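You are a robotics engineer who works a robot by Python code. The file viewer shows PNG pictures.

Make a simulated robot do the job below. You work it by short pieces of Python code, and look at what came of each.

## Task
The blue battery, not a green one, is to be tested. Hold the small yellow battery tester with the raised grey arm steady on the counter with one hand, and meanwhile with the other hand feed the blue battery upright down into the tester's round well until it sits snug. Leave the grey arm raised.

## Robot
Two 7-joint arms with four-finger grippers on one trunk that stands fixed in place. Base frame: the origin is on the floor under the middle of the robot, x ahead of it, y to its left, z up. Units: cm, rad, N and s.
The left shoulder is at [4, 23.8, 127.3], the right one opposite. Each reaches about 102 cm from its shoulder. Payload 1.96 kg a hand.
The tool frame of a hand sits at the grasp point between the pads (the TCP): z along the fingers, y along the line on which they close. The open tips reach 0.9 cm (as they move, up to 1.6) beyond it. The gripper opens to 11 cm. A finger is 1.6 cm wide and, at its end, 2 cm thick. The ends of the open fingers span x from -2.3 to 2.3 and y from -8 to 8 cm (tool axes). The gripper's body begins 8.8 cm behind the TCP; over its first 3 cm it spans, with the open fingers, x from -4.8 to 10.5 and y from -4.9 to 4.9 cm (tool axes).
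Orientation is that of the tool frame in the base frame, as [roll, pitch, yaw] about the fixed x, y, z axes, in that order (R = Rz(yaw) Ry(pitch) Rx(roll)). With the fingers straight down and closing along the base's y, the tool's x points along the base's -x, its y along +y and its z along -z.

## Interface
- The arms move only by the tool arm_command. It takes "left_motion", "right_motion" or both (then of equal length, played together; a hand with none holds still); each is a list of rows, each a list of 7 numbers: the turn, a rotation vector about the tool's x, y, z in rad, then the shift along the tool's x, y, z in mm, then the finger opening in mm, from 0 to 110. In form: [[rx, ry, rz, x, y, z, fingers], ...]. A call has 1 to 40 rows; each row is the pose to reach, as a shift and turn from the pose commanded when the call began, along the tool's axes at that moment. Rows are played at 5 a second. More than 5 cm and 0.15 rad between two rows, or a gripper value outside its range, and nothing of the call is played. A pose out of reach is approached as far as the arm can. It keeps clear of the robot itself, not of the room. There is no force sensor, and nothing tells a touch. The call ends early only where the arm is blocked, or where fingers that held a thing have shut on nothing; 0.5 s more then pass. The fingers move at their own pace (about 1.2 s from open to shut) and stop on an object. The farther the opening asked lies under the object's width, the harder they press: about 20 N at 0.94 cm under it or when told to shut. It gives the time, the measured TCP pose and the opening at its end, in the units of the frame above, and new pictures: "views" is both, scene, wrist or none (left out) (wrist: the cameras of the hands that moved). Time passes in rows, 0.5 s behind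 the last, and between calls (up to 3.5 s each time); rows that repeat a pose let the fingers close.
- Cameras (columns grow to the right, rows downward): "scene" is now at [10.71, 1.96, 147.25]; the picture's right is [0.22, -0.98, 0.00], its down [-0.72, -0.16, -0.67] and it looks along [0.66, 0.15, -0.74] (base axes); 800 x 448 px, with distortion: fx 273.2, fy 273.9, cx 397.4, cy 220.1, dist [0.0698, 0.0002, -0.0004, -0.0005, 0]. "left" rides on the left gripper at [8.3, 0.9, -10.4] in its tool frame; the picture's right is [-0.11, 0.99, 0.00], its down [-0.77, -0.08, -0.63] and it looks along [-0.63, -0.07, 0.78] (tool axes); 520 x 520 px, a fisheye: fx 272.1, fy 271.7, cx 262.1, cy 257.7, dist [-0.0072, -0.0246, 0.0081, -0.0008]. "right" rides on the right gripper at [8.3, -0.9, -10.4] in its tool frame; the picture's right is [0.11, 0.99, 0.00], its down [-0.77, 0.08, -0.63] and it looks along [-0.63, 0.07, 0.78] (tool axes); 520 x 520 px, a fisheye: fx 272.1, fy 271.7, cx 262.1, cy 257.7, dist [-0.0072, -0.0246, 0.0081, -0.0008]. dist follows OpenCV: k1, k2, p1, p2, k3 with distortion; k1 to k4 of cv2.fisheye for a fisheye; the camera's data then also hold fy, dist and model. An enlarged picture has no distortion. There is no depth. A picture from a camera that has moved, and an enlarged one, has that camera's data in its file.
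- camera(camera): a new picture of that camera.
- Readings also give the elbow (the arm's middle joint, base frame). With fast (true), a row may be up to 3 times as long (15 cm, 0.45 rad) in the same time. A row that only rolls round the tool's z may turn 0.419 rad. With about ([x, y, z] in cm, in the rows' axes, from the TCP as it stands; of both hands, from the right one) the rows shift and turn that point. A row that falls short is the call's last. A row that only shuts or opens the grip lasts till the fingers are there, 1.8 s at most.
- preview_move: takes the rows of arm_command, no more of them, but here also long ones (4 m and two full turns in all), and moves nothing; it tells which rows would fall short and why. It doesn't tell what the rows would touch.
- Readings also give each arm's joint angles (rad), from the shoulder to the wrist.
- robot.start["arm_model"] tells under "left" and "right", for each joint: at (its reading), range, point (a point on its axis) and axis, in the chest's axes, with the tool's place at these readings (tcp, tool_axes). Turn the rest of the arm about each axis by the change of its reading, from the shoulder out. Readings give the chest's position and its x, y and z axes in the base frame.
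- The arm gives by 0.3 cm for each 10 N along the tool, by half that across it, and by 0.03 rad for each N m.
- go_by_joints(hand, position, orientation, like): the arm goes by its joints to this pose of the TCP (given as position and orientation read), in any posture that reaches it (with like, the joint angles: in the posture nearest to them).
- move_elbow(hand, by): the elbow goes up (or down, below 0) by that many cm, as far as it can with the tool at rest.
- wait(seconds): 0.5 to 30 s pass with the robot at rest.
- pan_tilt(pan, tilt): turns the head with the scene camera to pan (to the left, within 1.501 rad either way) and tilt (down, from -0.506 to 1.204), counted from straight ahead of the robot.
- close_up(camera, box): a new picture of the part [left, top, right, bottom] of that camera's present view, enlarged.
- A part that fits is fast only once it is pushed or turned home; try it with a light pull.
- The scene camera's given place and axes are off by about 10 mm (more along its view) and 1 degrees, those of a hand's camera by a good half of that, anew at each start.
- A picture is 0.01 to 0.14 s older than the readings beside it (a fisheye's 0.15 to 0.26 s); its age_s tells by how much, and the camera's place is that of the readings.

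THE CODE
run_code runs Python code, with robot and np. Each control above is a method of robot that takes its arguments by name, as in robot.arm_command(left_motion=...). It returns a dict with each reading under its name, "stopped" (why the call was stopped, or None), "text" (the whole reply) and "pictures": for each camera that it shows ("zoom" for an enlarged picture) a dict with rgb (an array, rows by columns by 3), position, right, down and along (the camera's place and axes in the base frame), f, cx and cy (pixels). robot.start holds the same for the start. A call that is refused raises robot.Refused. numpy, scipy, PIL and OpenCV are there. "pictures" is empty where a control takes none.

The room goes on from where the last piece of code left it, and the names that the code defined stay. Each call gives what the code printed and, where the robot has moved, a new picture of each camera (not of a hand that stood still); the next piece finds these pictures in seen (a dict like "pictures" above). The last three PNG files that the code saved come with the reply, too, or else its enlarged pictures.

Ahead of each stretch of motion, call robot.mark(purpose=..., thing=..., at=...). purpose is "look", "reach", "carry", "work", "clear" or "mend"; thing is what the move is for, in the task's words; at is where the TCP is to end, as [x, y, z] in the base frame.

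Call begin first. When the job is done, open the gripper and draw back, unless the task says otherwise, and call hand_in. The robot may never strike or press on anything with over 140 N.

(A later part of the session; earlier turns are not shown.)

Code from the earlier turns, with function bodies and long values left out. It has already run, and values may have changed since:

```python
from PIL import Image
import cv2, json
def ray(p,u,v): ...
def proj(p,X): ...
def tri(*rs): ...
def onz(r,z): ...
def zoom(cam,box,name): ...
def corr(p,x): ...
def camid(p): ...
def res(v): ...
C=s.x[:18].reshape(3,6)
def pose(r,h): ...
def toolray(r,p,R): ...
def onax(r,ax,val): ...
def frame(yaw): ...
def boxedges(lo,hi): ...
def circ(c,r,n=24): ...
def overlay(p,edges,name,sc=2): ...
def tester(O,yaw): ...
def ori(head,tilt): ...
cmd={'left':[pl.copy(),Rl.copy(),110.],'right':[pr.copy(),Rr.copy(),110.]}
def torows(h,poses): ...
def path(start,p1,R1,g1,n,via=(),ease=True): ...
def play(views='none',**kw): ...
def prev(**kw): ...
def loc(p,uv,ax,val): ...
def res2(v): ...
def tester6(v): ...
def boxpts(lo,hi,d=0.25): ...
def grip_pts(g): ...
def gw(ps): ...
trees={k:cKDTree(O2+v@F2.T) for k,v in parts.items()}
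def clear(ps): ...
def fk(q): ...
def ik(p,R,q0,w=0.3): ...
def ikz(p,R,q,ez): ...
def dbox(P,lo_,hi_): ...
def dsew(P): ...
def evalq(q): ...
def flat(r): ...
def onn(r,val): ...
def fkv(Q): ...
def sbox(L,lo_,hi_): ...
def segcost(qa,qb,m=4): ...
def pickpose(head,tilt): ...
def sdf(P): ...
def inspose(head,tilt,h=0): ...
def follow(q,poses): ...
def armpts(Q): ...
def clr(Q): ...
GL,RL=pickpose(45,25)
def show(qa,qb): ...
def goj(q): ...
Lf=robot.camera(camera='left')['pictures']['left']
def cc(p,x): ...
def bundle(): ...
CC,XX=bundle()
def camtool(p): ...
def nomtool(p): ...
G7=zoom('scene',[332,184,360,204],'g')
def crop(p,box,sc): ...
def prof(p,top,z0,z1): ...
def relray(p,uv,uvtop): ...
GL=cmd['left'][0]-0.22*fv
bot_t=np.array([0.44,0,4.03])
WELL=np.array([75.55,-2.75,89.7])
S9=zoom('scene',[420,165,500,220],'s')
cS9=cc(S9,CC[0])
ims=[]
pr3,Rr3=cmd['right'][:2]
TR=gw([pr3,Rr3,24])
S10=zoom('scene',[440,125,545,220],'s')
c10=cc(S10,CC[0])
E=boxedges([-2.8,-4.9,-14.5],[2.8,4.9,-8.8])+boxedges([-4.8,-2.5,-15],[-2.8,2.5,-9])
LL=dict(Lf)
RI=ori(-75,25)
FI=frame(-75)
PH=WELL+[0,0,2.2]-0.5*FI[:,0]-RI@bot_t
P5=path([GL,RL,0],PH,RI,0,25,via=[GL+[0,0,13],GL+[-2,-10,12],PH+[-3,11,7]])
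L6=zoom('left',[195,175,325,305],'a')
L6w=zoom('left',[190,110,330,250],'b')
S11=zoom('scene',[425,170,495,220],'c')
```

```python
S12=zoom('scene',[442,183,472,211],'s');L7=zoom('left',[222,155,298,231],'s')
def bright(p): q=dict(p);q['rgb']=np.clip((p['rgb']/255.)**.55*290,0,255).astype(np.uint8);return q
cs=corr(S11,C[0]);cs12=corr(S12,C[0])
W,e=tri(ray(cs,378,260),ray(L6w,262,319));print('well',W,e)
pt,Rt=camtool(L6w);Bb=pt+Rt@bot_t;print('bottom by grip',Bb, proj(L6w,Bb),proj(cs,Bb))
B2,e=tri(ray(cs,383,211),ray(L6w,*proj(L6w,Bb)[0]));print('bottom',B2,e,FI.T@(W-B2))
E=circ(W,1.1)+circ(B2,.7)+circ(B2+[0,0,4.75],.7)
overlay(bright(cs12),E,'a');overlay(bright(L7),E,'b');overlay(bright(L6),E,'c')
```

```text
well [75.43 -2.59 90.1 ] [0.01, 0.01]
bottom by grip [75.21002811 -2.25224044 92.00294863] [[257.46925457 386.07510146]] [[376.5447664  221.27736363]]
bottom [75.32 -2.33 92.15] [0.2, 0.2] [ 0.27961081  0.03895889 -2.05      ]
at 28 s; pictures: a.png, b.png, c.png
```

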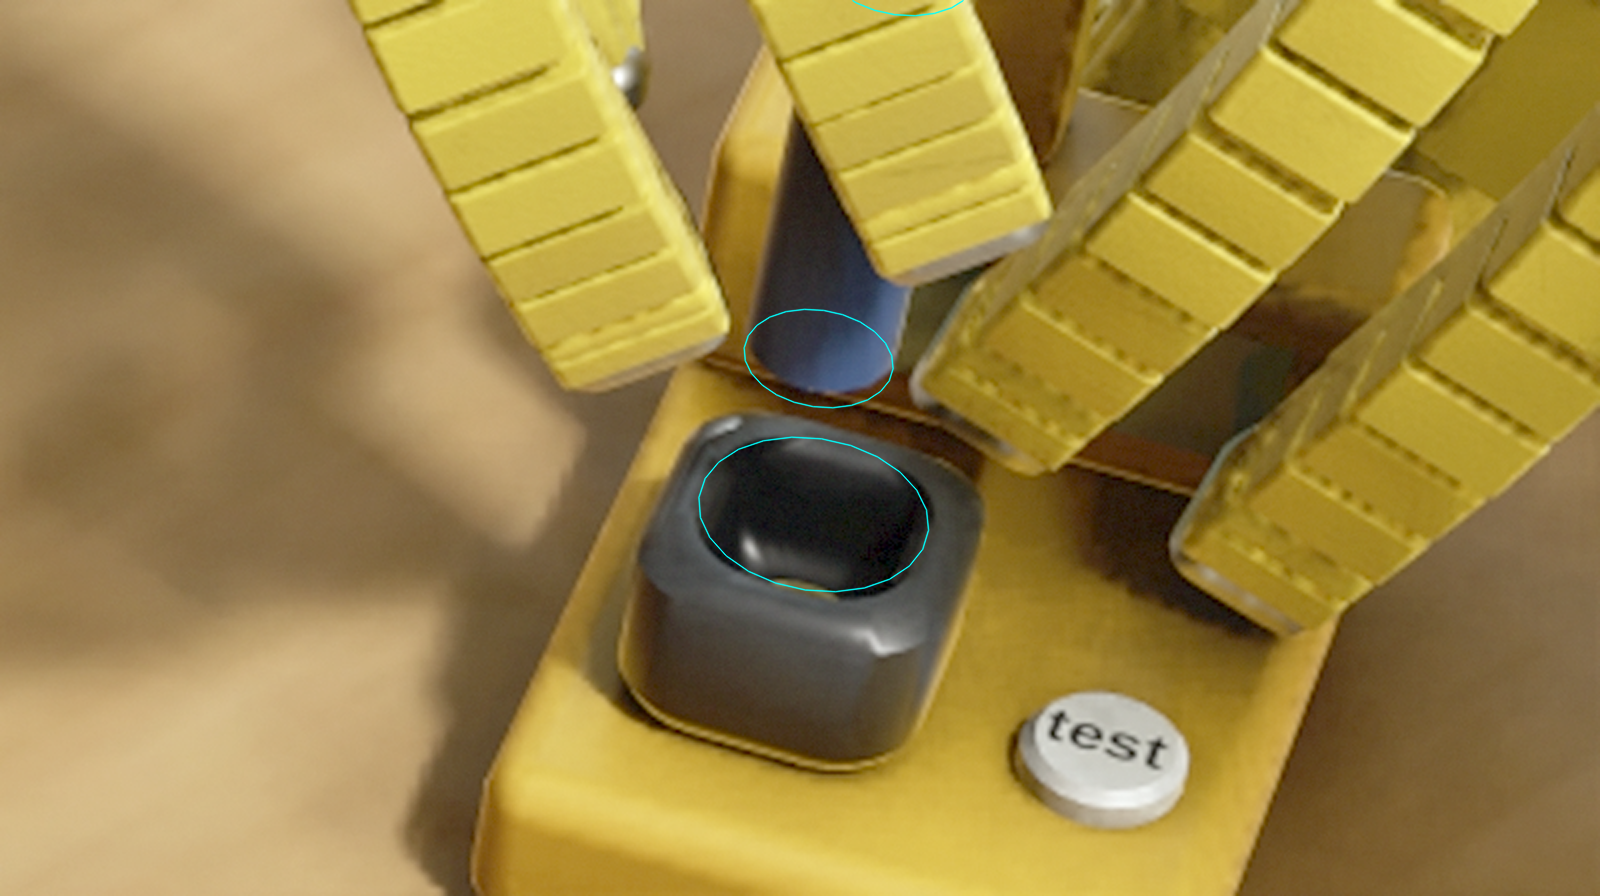

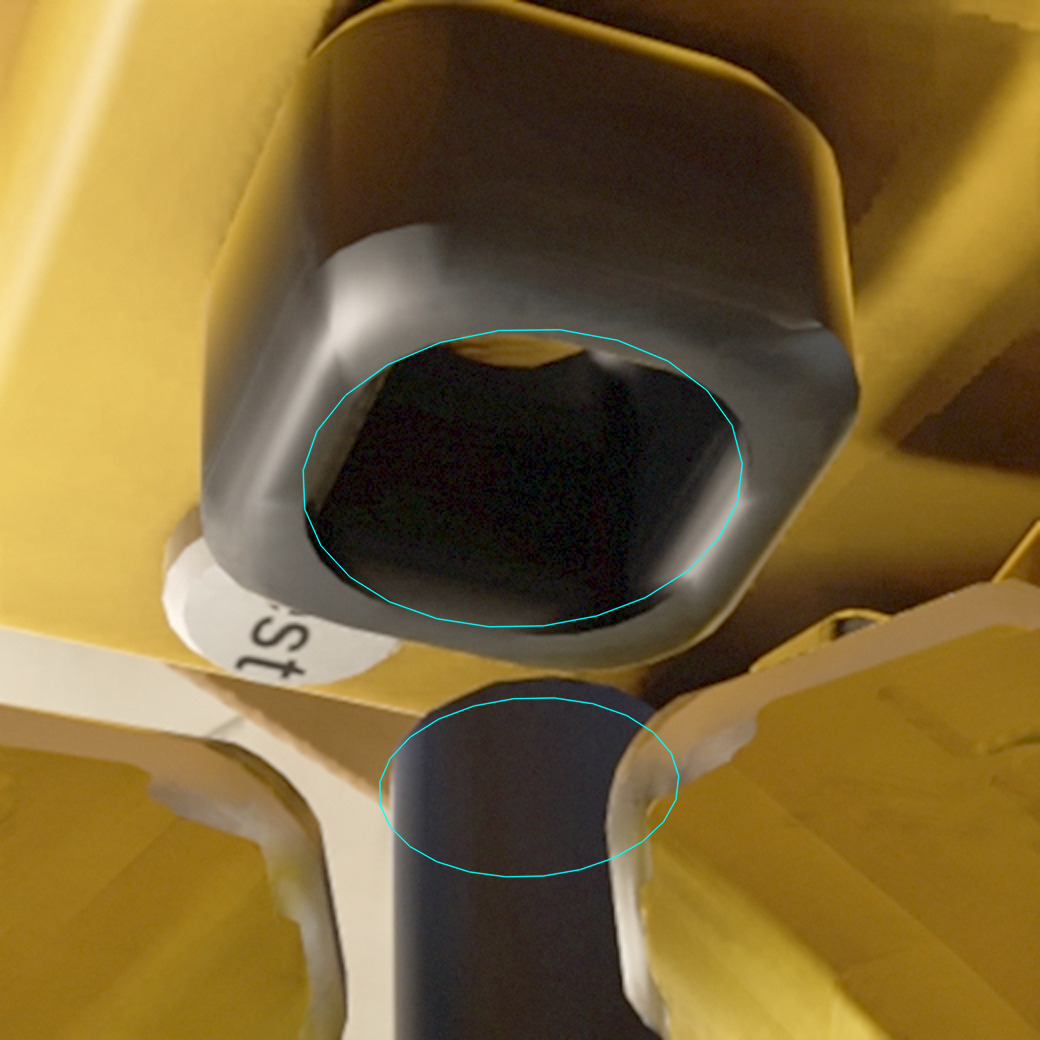

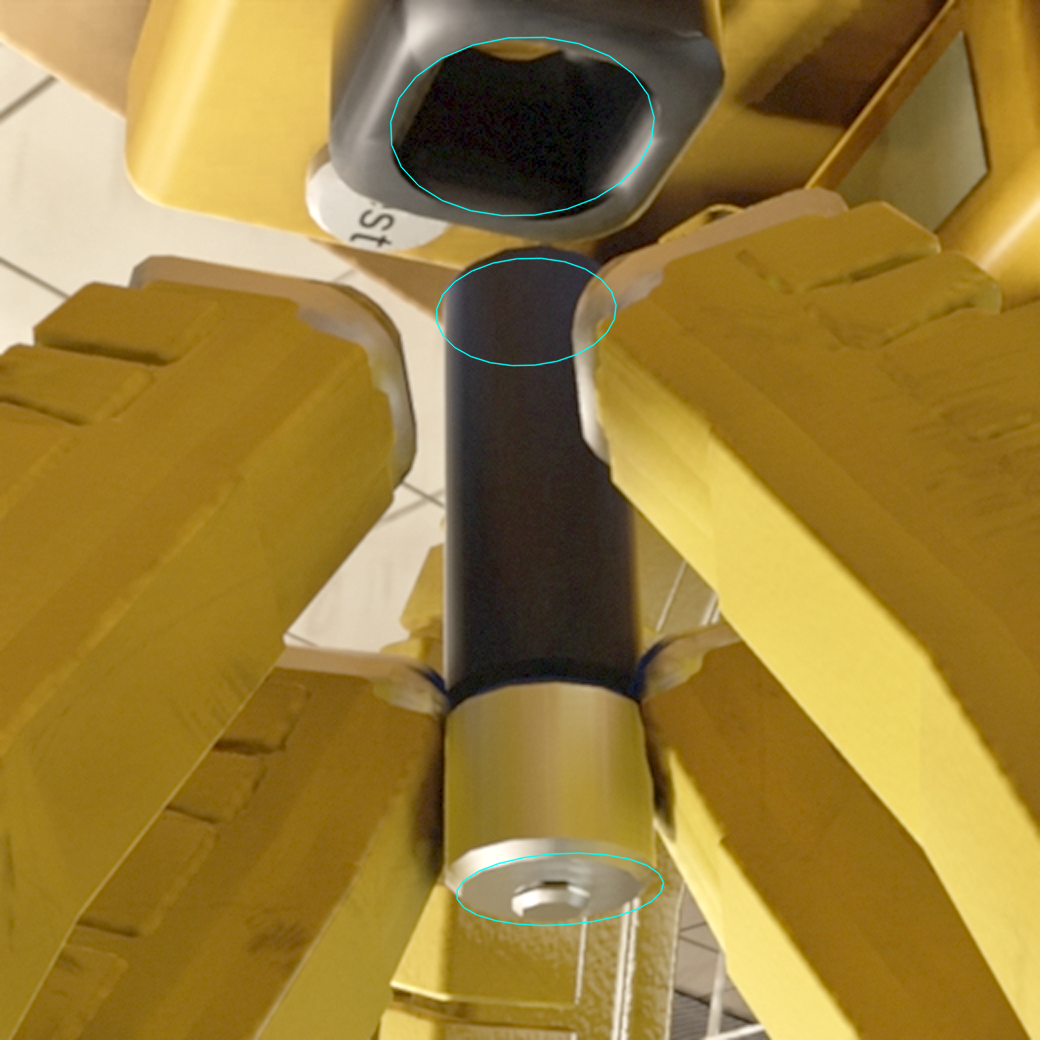

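```python
PM=cmd['left'][0]+FI@[0.27,0.01,-2.0]
robot.mark(purpose='carry',thing='blue battery',at=(PM-[0,0,1.9]).round(1).tolist())
r10=play(left=path(cmd['left'],PM,RI,0,4,via=[PM+[0,0,1.2]]),views='both')
S13=zoom('scene',[442,183,472,211],'s');L8=zoom('left',[215,160,305,250],'s')
E=circ(W,1.1)+circ(W,.7)+circ(W+[0,0,2],.7)
overlay(bright(corr(S13,C[0])),E,'a');overlay(bright(L8),E,'b')
```

```text
left at [75.1  -1.26 93.75] err [-0.06  0.01  0.01] [ 0.003 -0.005  0.003] gap 1.27 elbow [47.42, 30.71, 120.72] [1.428, 0.227, -1.665, 1.045, 2.061, -1.187, -0.234]
stopped None t 29.7
at 30 s; pictures: scene, left, s.png, a.png, b.png
```

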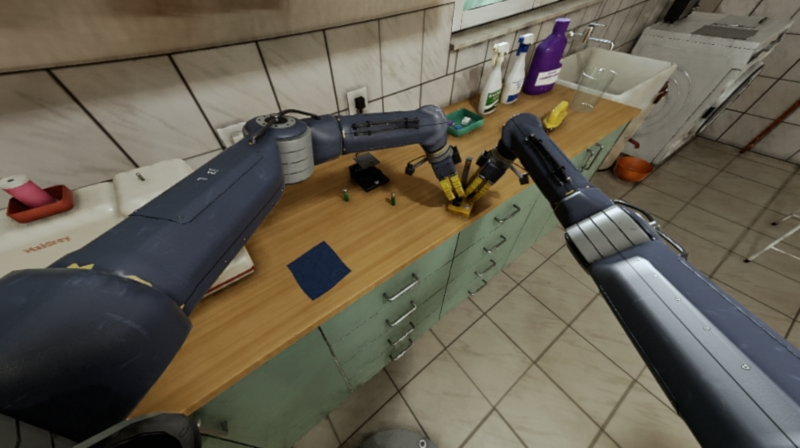

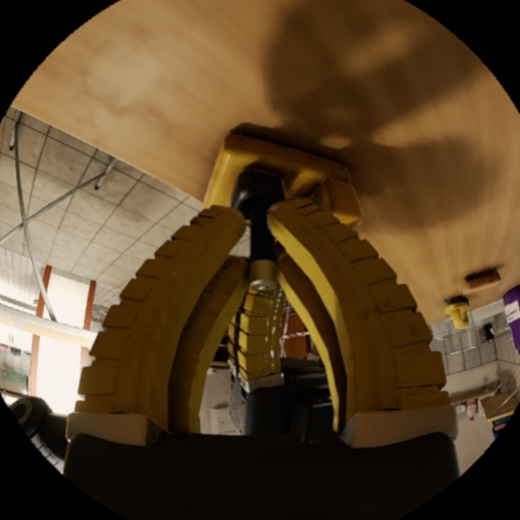

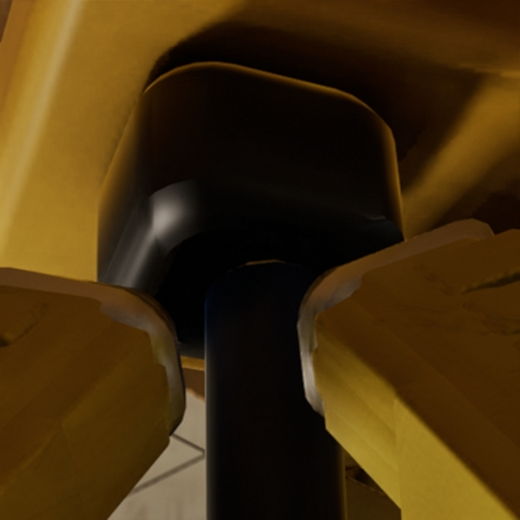

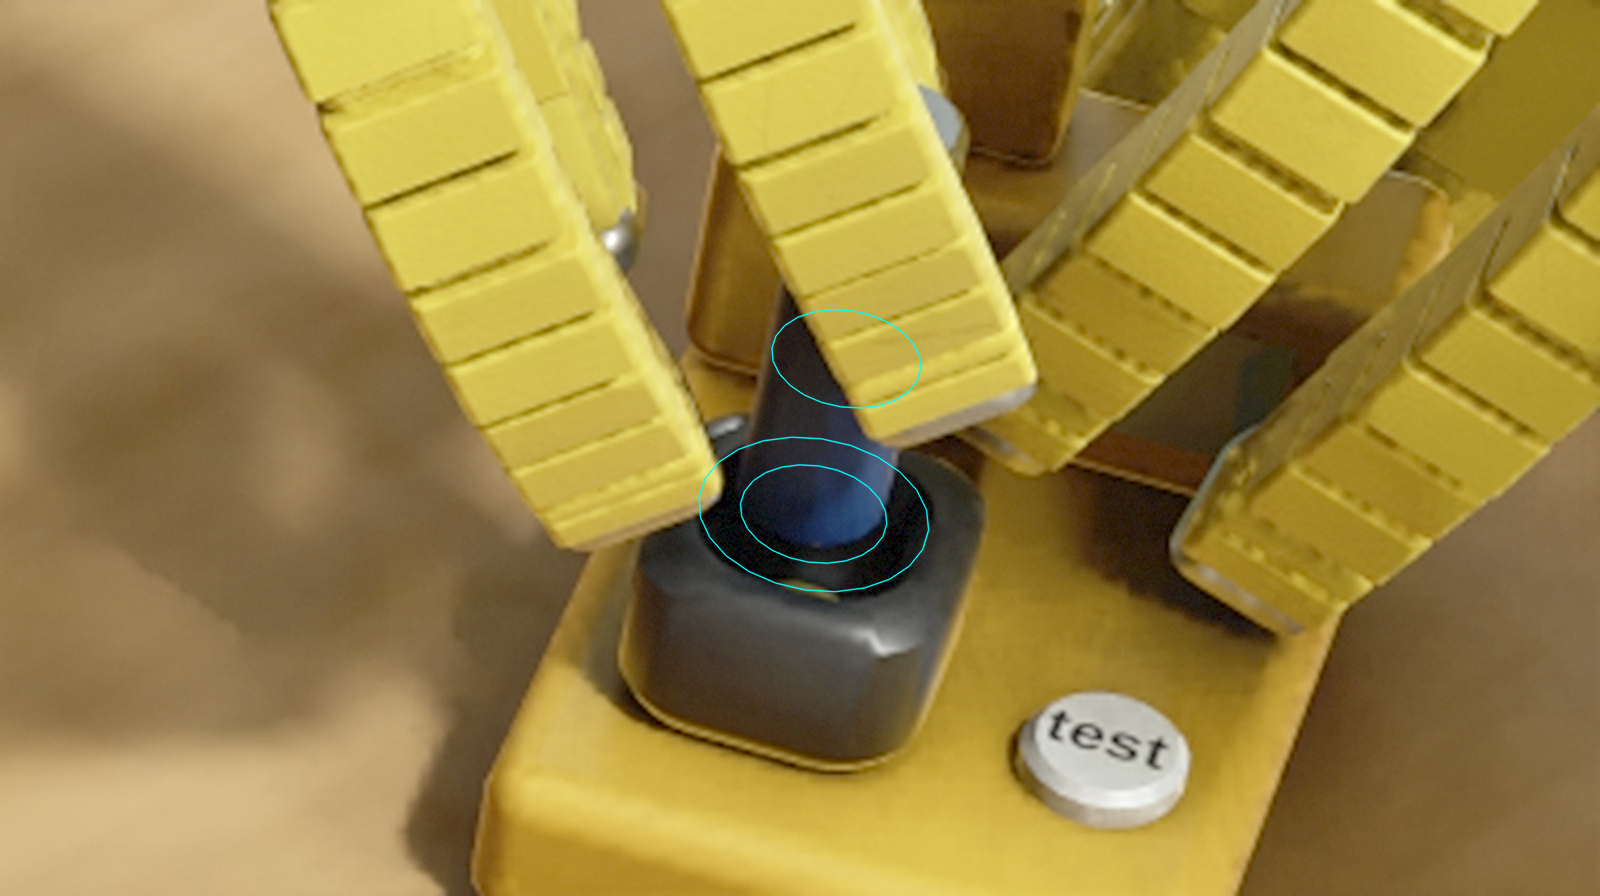

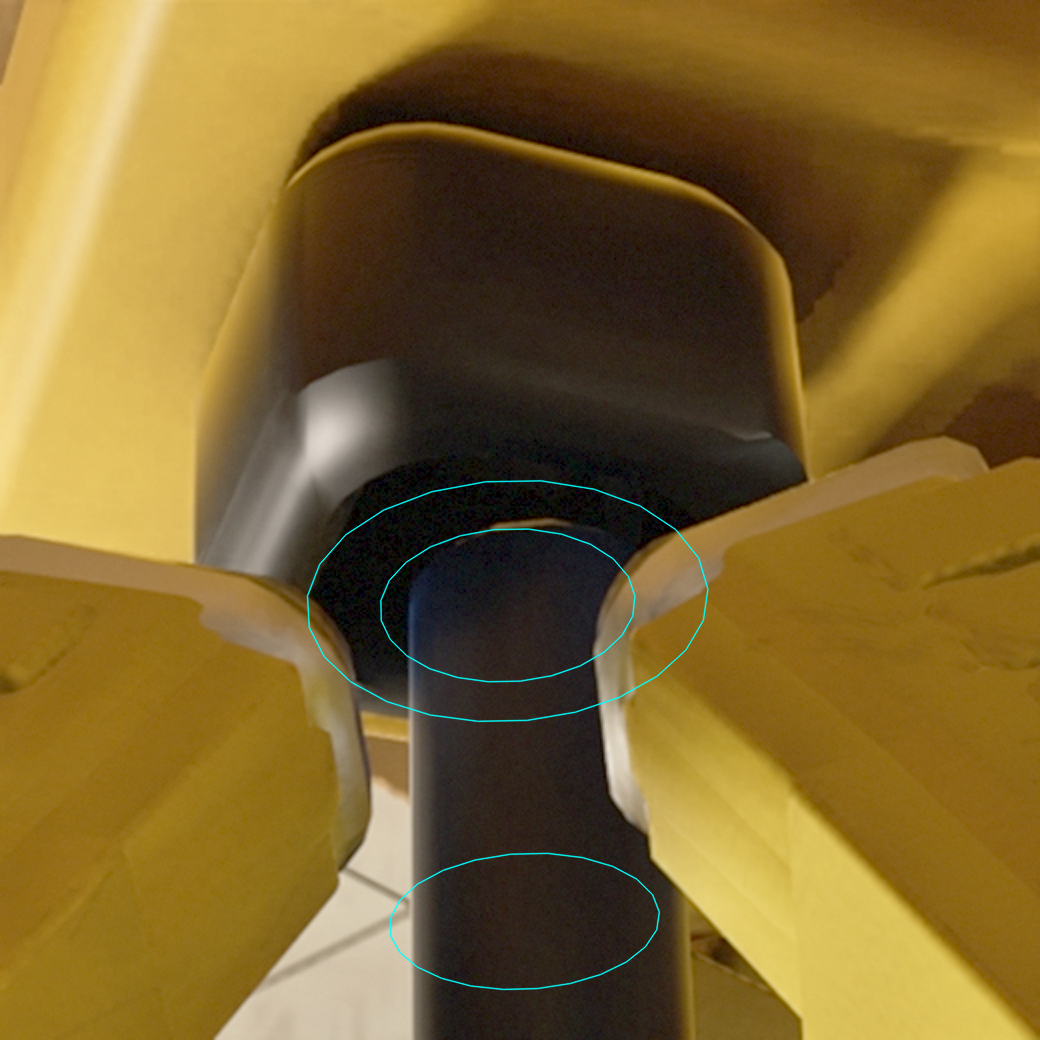

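```python
PD=cmd['left'][0]+FI@[0.05,-0.16,-2.0]
robot.mark(purpose='work',thing='blue battery into the tester\'s well',at=PD.round(1).tolist())
r11=play(left=path(cmd['left'],PD,RI,0,7,via=[PD+[0,0,1.8],PD+[0,0,1.2]]),views='both')
print(r11['right_position'],r11['right_finger_gap'])
S14=zoom('scene',[442,183,472,211],'a');L9=zoom('left',[195,175,325,305],'b')
overlay(bright(corr(S14,C[0])),E,'a');overlay(bright(L9),[],'b')
```

```text
left at [75.03 -1.45 92.15] err [ 0.01 -0.09  0.41] [-0.001 -0.007  0.004] gap 1.37 elbow [47.34, 30.4, 119.79] [1.401, 0.225, -1.66, 1.037, 2.039, -1.164, -0.25]
stopped None t 31.3
[79.82, -6.68, 90.32] 2.34
at 31 s; pictures: scene, left, a.png, b.png
```

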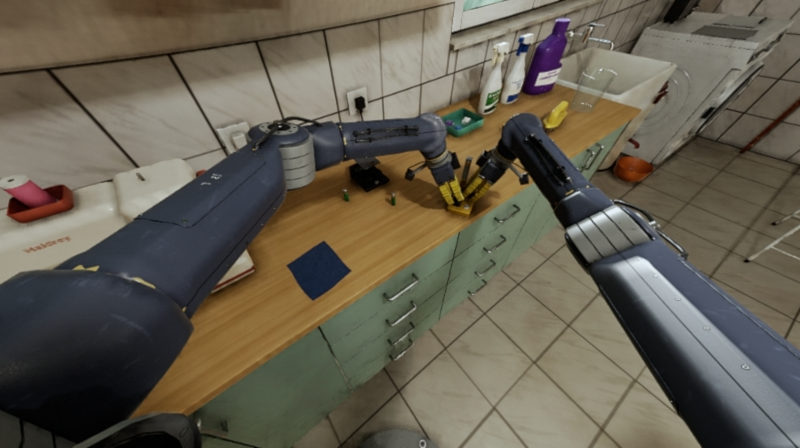

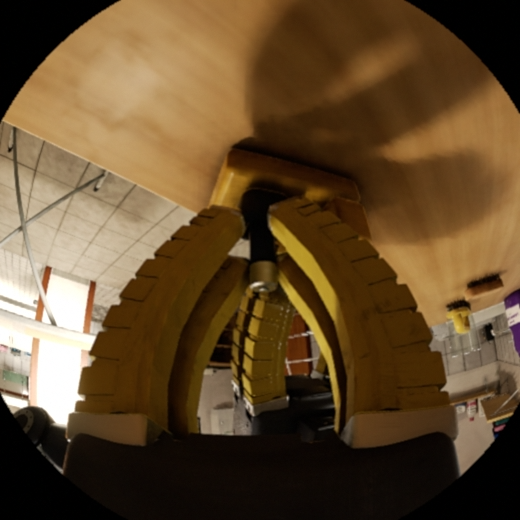

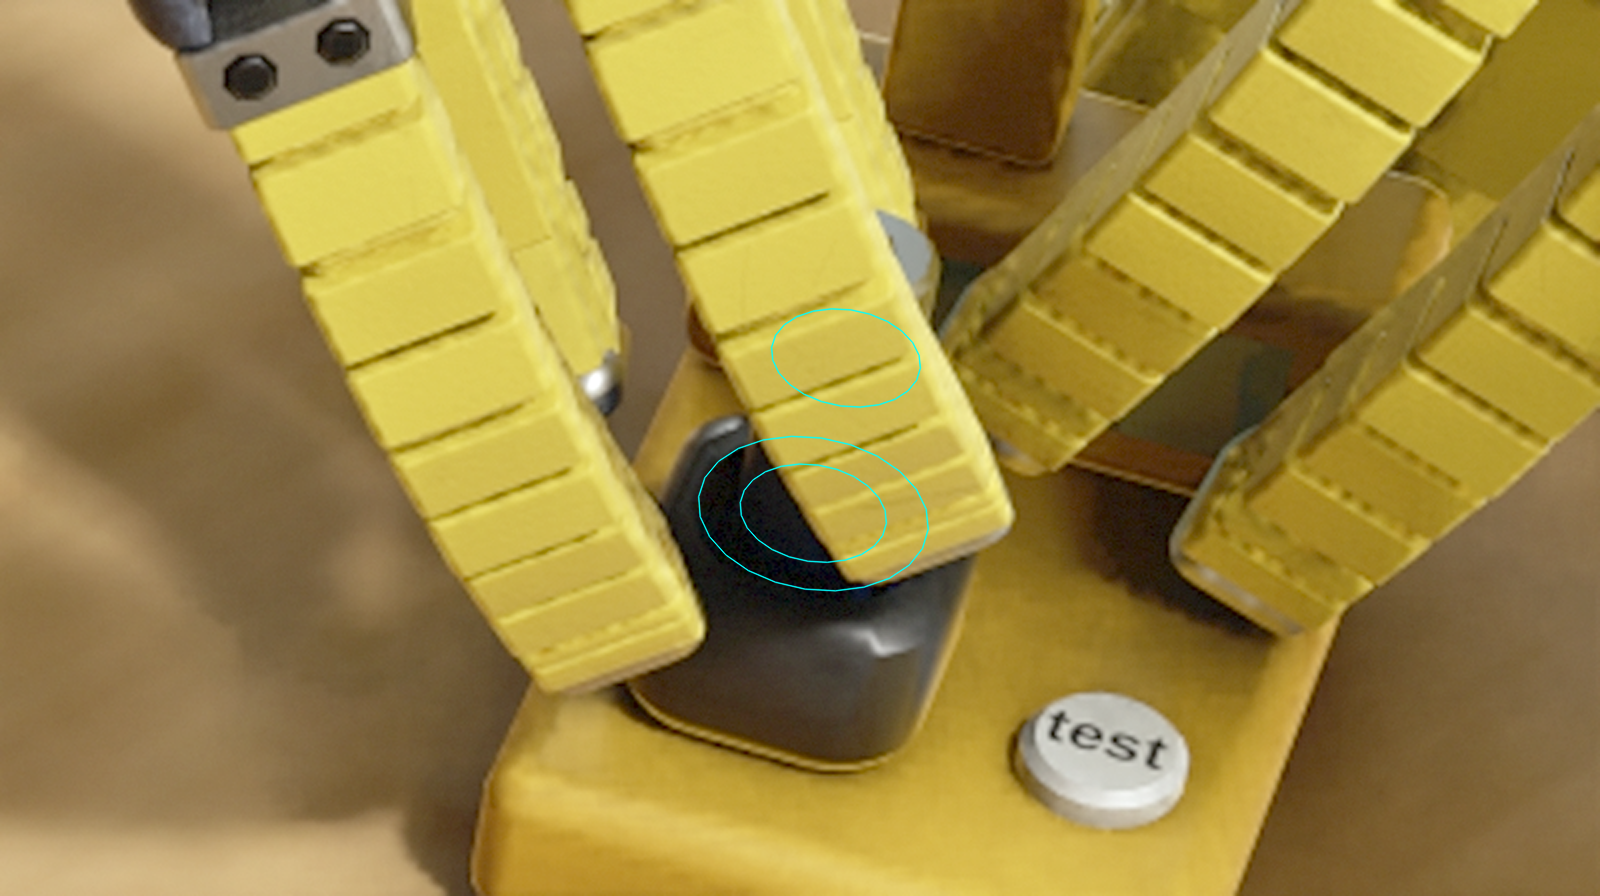

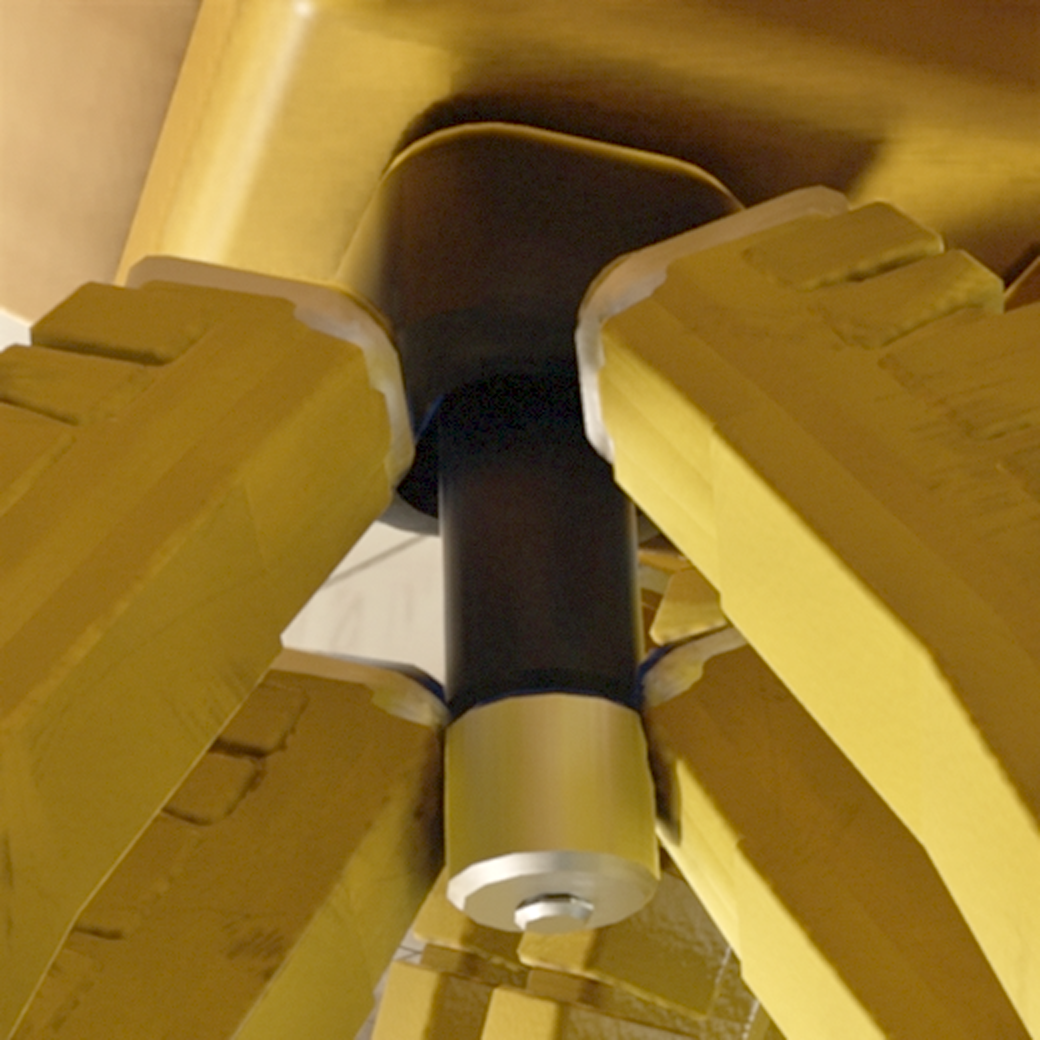

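```python
cs12=corr(S12,C[0]);cs14=corr(S14,C[0])
def axial(p,uv,c,rad):
    o,d=ray(p,*uv);h=d*[1,1,0];hn=np.linalg.norm(h);t=((c-o)@h/hn+rad)/hn;return round(float((o+d*t)[2]),2)
for r_ in (.72,.8): print('floor far edge',r_,axial(L7,(260,183),W,r_),axial(cs12,(404,291),W,r_))
print('rim near/far',axial(L7,(262,167),W,-1.08),axial(L7,(262,315),W,1.1),axial(cs12,(399,295),W,-1.08),axial(cs12,(414,219),W,1.08))
print('outer foot',axial(L7,(262,4),W,-1.5),axial(cs12,(380,379),W,-1.48))
print('outer half width',np.linalg.norm(onz(ray(cs12,329,255),90)-onz(ray(cs12,485,283),90))/2)
print('battery top face',axial(corr(S13,C[0]),(450,42),W+FI@[0,.16,0],.65),axial(cs14,(437,105),W,.65))
print('battery bottom at mouth',axial(corr(S13,C[0]),(403,273),W+FI@[0,.16,0],-.65))
g=np.array([71.83,32.76,90.5]);cg=corr(G7,C[0]);print('green len',axial(cg,(379,127),g,.65),axial(cg,(417,351),g,-.65))
Lw=zoom('left',[200,215,360,375],'a');overlay(bright(Lw),[],'a')
Rw=zoom('right',[250,200,400,350],'b');overlay(bright(Rw),[],'b')
```

```text
floor far edge 0.72 88.66 88.56
floor far edge 0.8 88.59 88.49
rim near/far 90.12 90.13 90.05 90.13
outer foot 88.46 88.17
outer half width 1.4971389381082845
battery top face 94.81 93.39
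battery bottom at mouth 90.11
green len 90.62 85.77
at 31 s; pictures: a.png, b.png
```

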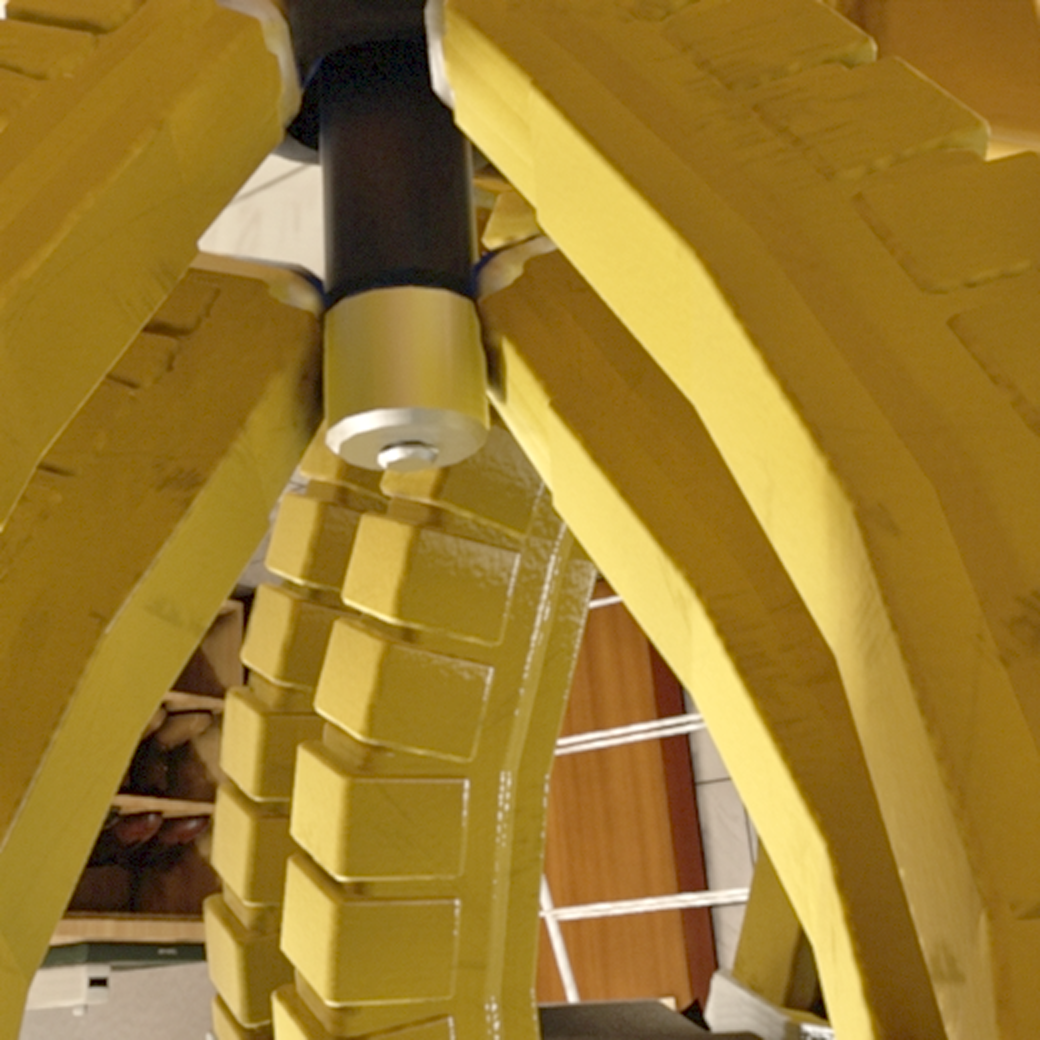

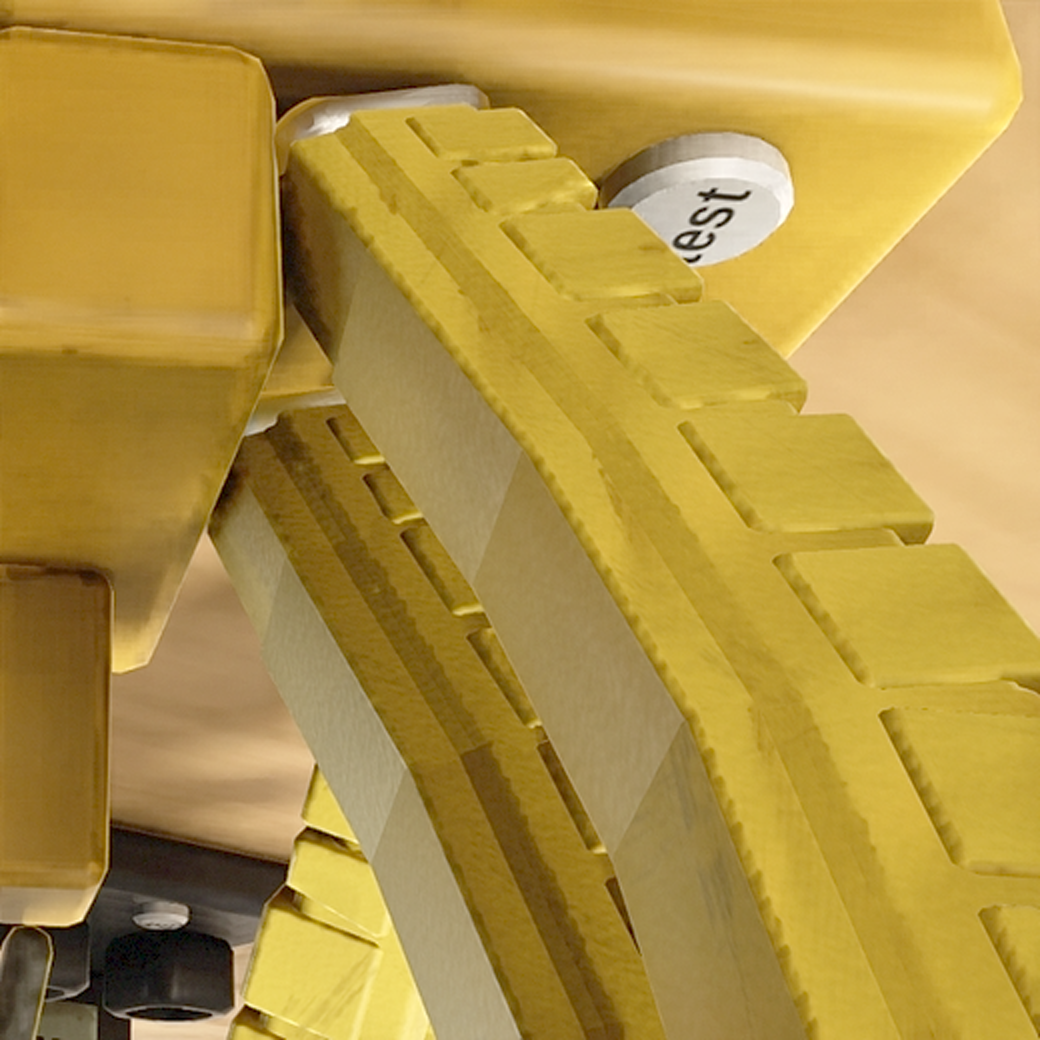

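```python
PP=PD-[0,0,.4]
robot.mark(purpose='work',thing='press the blue battery home in the well',at=PP.round(1).tolist())
r12=play(left=path(cmd['left'],PP,RI,0,3),views='both')
S15=zoom('scene',[442,183,472,211],'a');L10=zoom('left',[195,175,325,305],'b')
overlay(bright(corr(S15,C[0])),E,'a');overlay(bright(L10),[],'b')
```

```text
left at [75.1  -1.49 92.01] err [ 0.08 -0.13  0.67] [-0.007 -0.005  0.003] gap 1.73 elbow [47.27, 30.3, 119.39] [1.395, 0.223, -1.655, 1.03, 2.042, -1.164, -0.26]
stopped None t 32.4
at 32 s; pictures: scene, left, a.png, b.png
```

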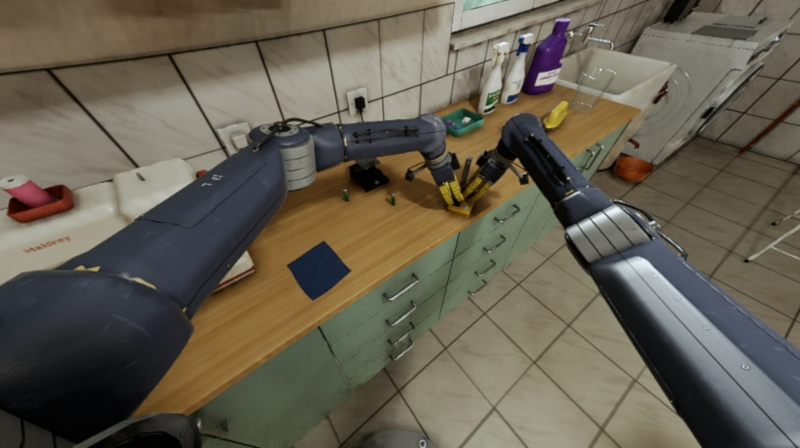

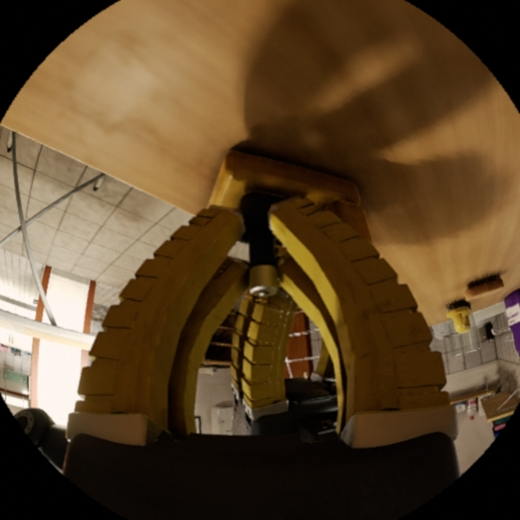

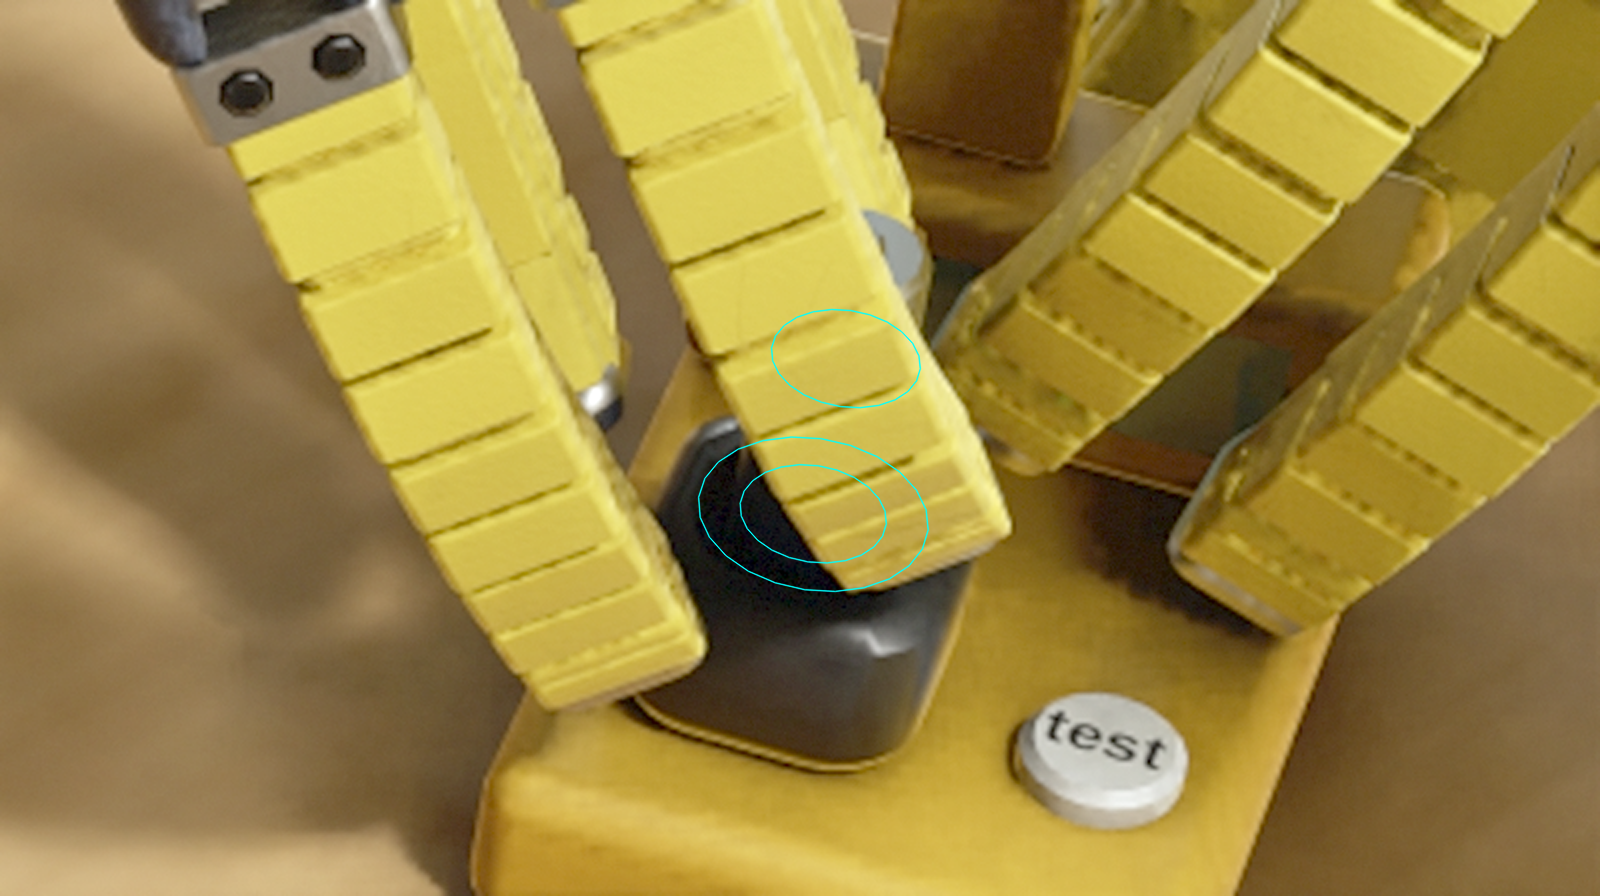

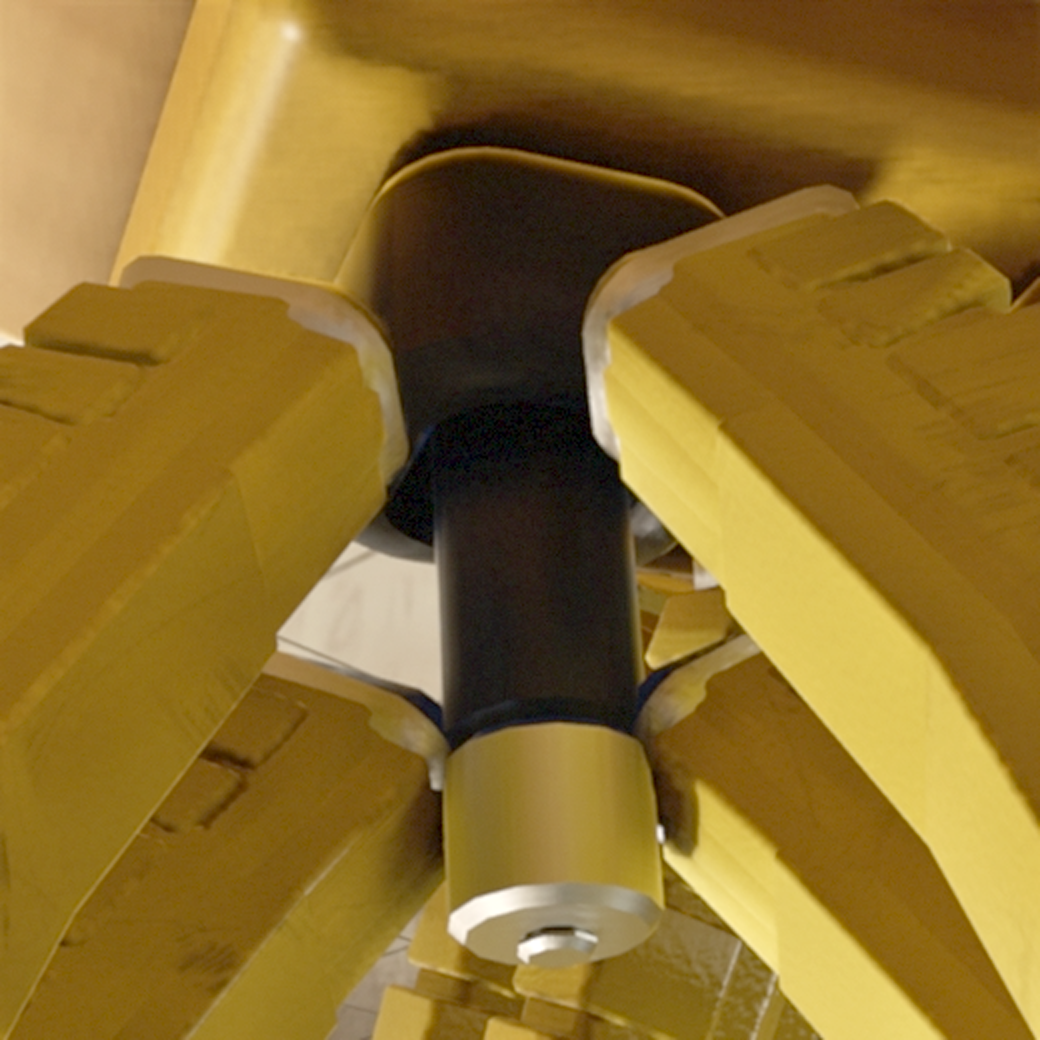

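```python
PU=PD+[0,0,0.78]
robot.mark(purpose='work',thing='light pull on the blue battery',at=PU.round(1).tolist())
r13=play(left=path(cmd['left'],PU,RI,0,4),views='both')
S16=zoom('scene',[442,183,472,211],'a');L11=zoom('left',[195,175,325,305],'b')
overlay(bright(corr(S16,C[0])),E,'a');overlay(bright(L11),[],'b')
```

```text
left at [75.02 -1.37 92.6 ] err [-0.   -0.01  0.08] [0.001 0.001 0.004] gap 1.24 elbow [47.05, 30.48, 120.04] [1.405, 0.225, -1.656, 1.038, 2.049, -1.182, -0.241]
stopped None t 33.5
at 34 s; pictures: scene, left, a.png, b.png
```

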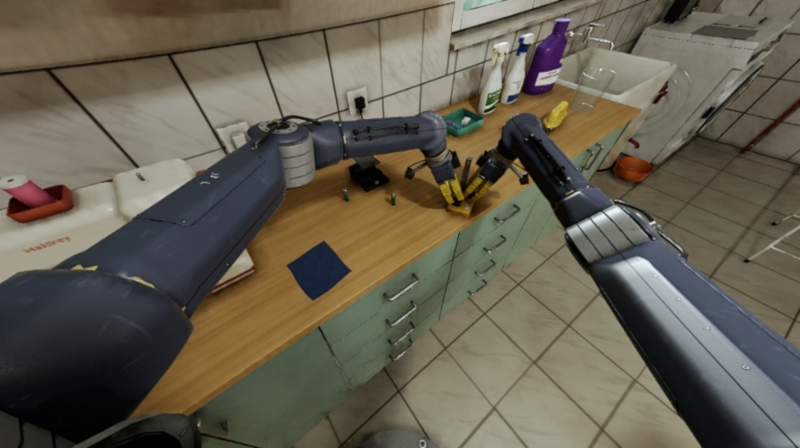

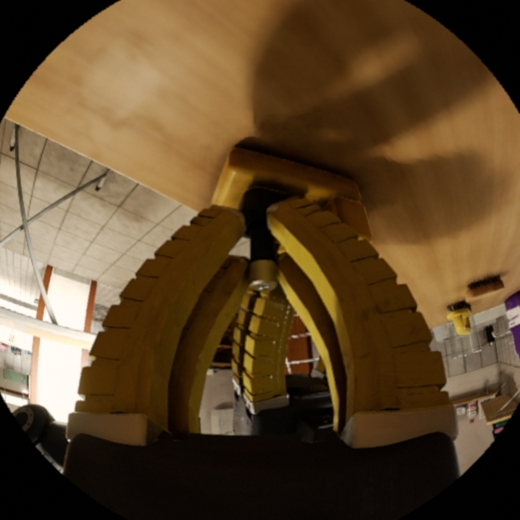

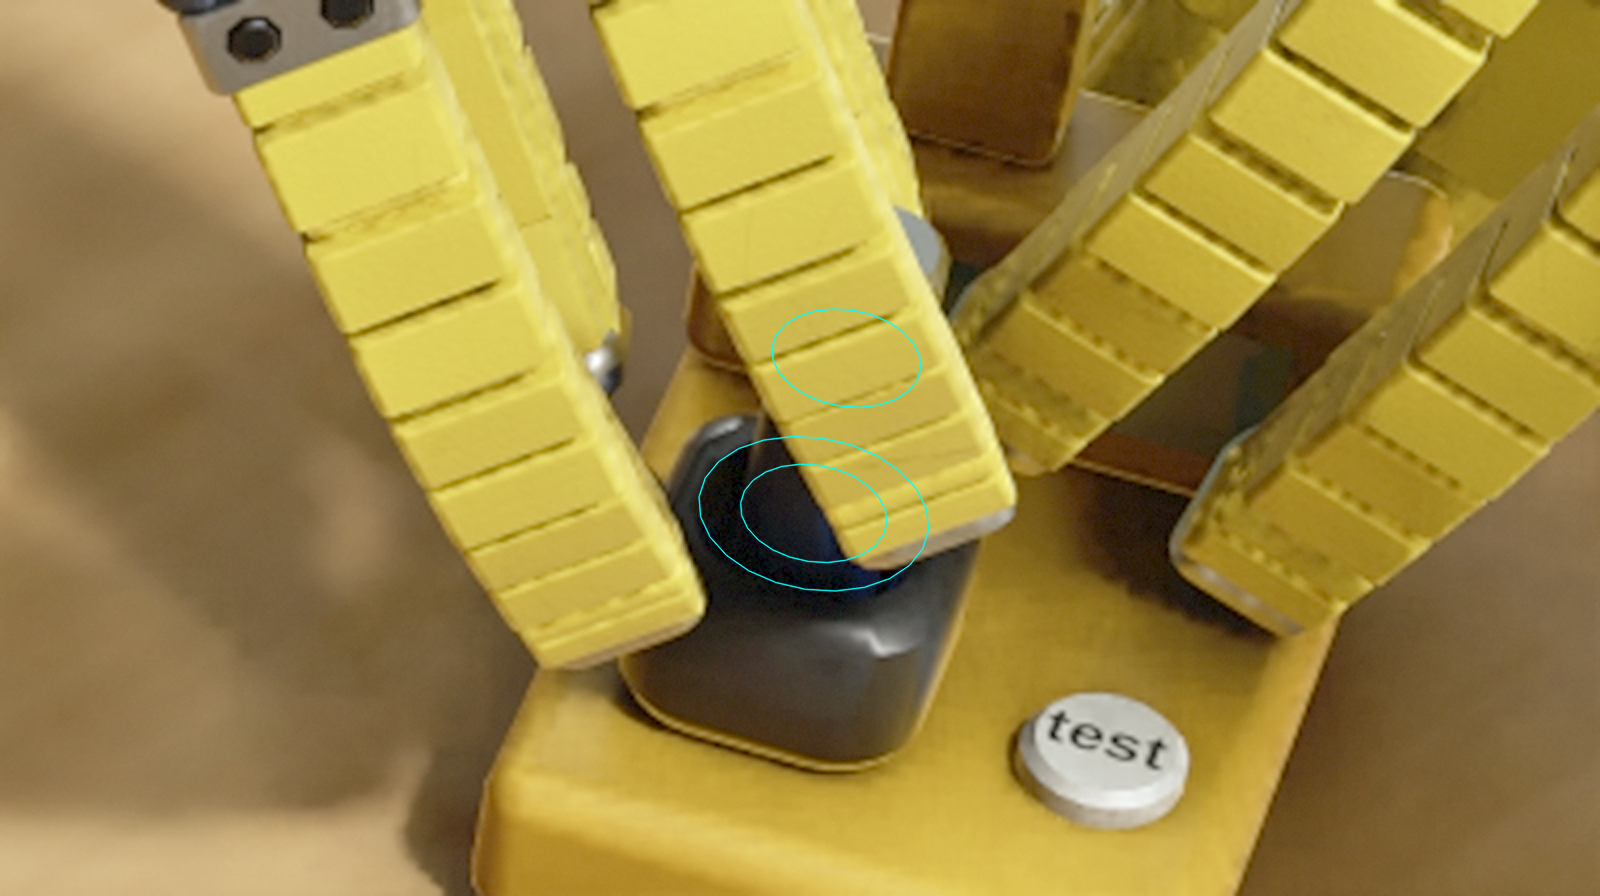

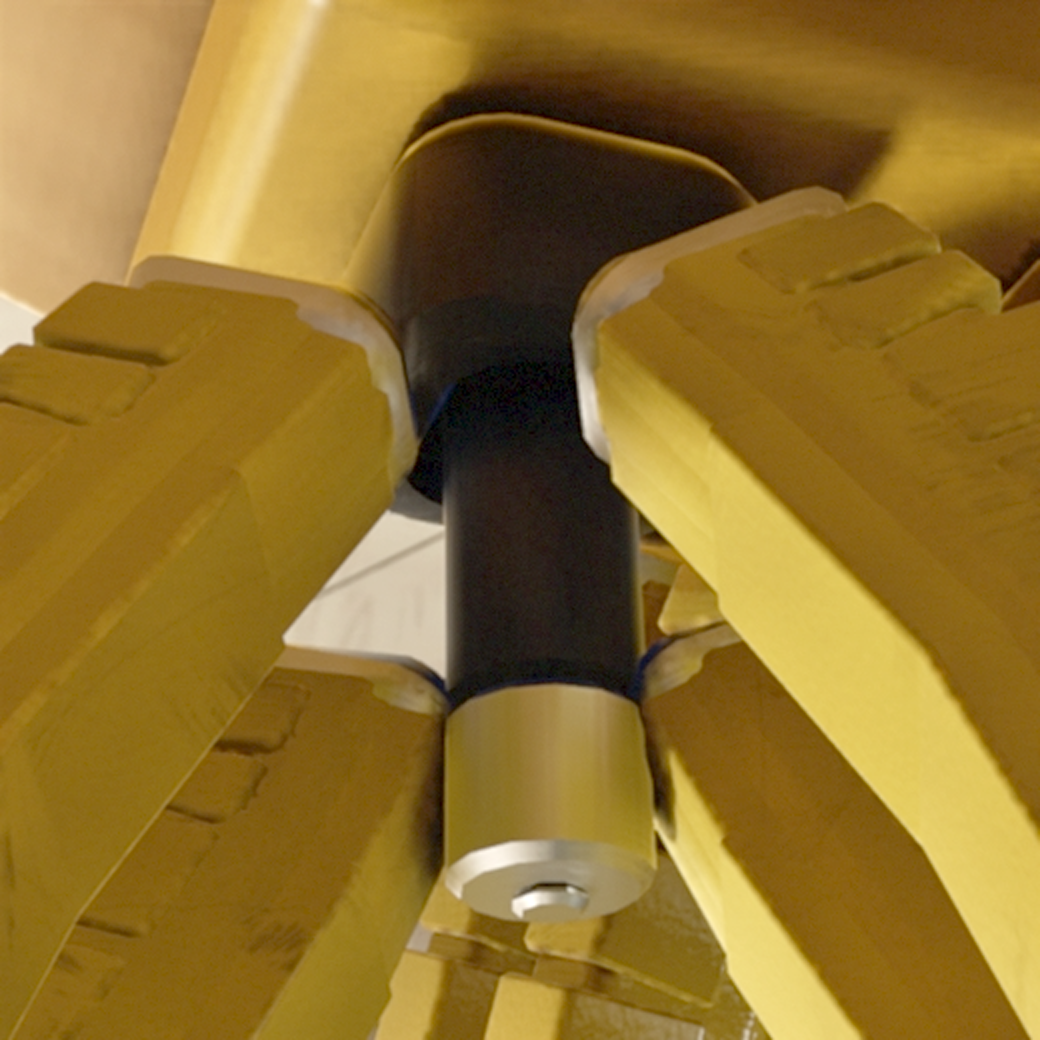

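```python
PU=PD+[0,0,0.94]
robot.mark(purpose='work',thing='light pull on the blue battery',at=PU.round(1).tolist())
r14=play(left=path(cmd['left'],PU,RI,0,2),views='both')
S17=zoom('scene',[442,183,472,211],'a');L12=zoom('left',[195,175,325,305],'b')
overlay(bright(corr(S17,C[0])),E,'a');overlay(bright(L12),[],'b')
```

```text
left at [74.99 -1.37 92.65] err [-0.03 -0.01 -0.03] [0.001 0.001 0.004] gap 1.24 elbow [47.25, 30.61, 120.08] [1.407, 0.225, -1.655, 1.04, 2.049, -1.183, -0.241]
stopped None t 34.0
at 34 s; pictures: scene, a.png, b.png
```

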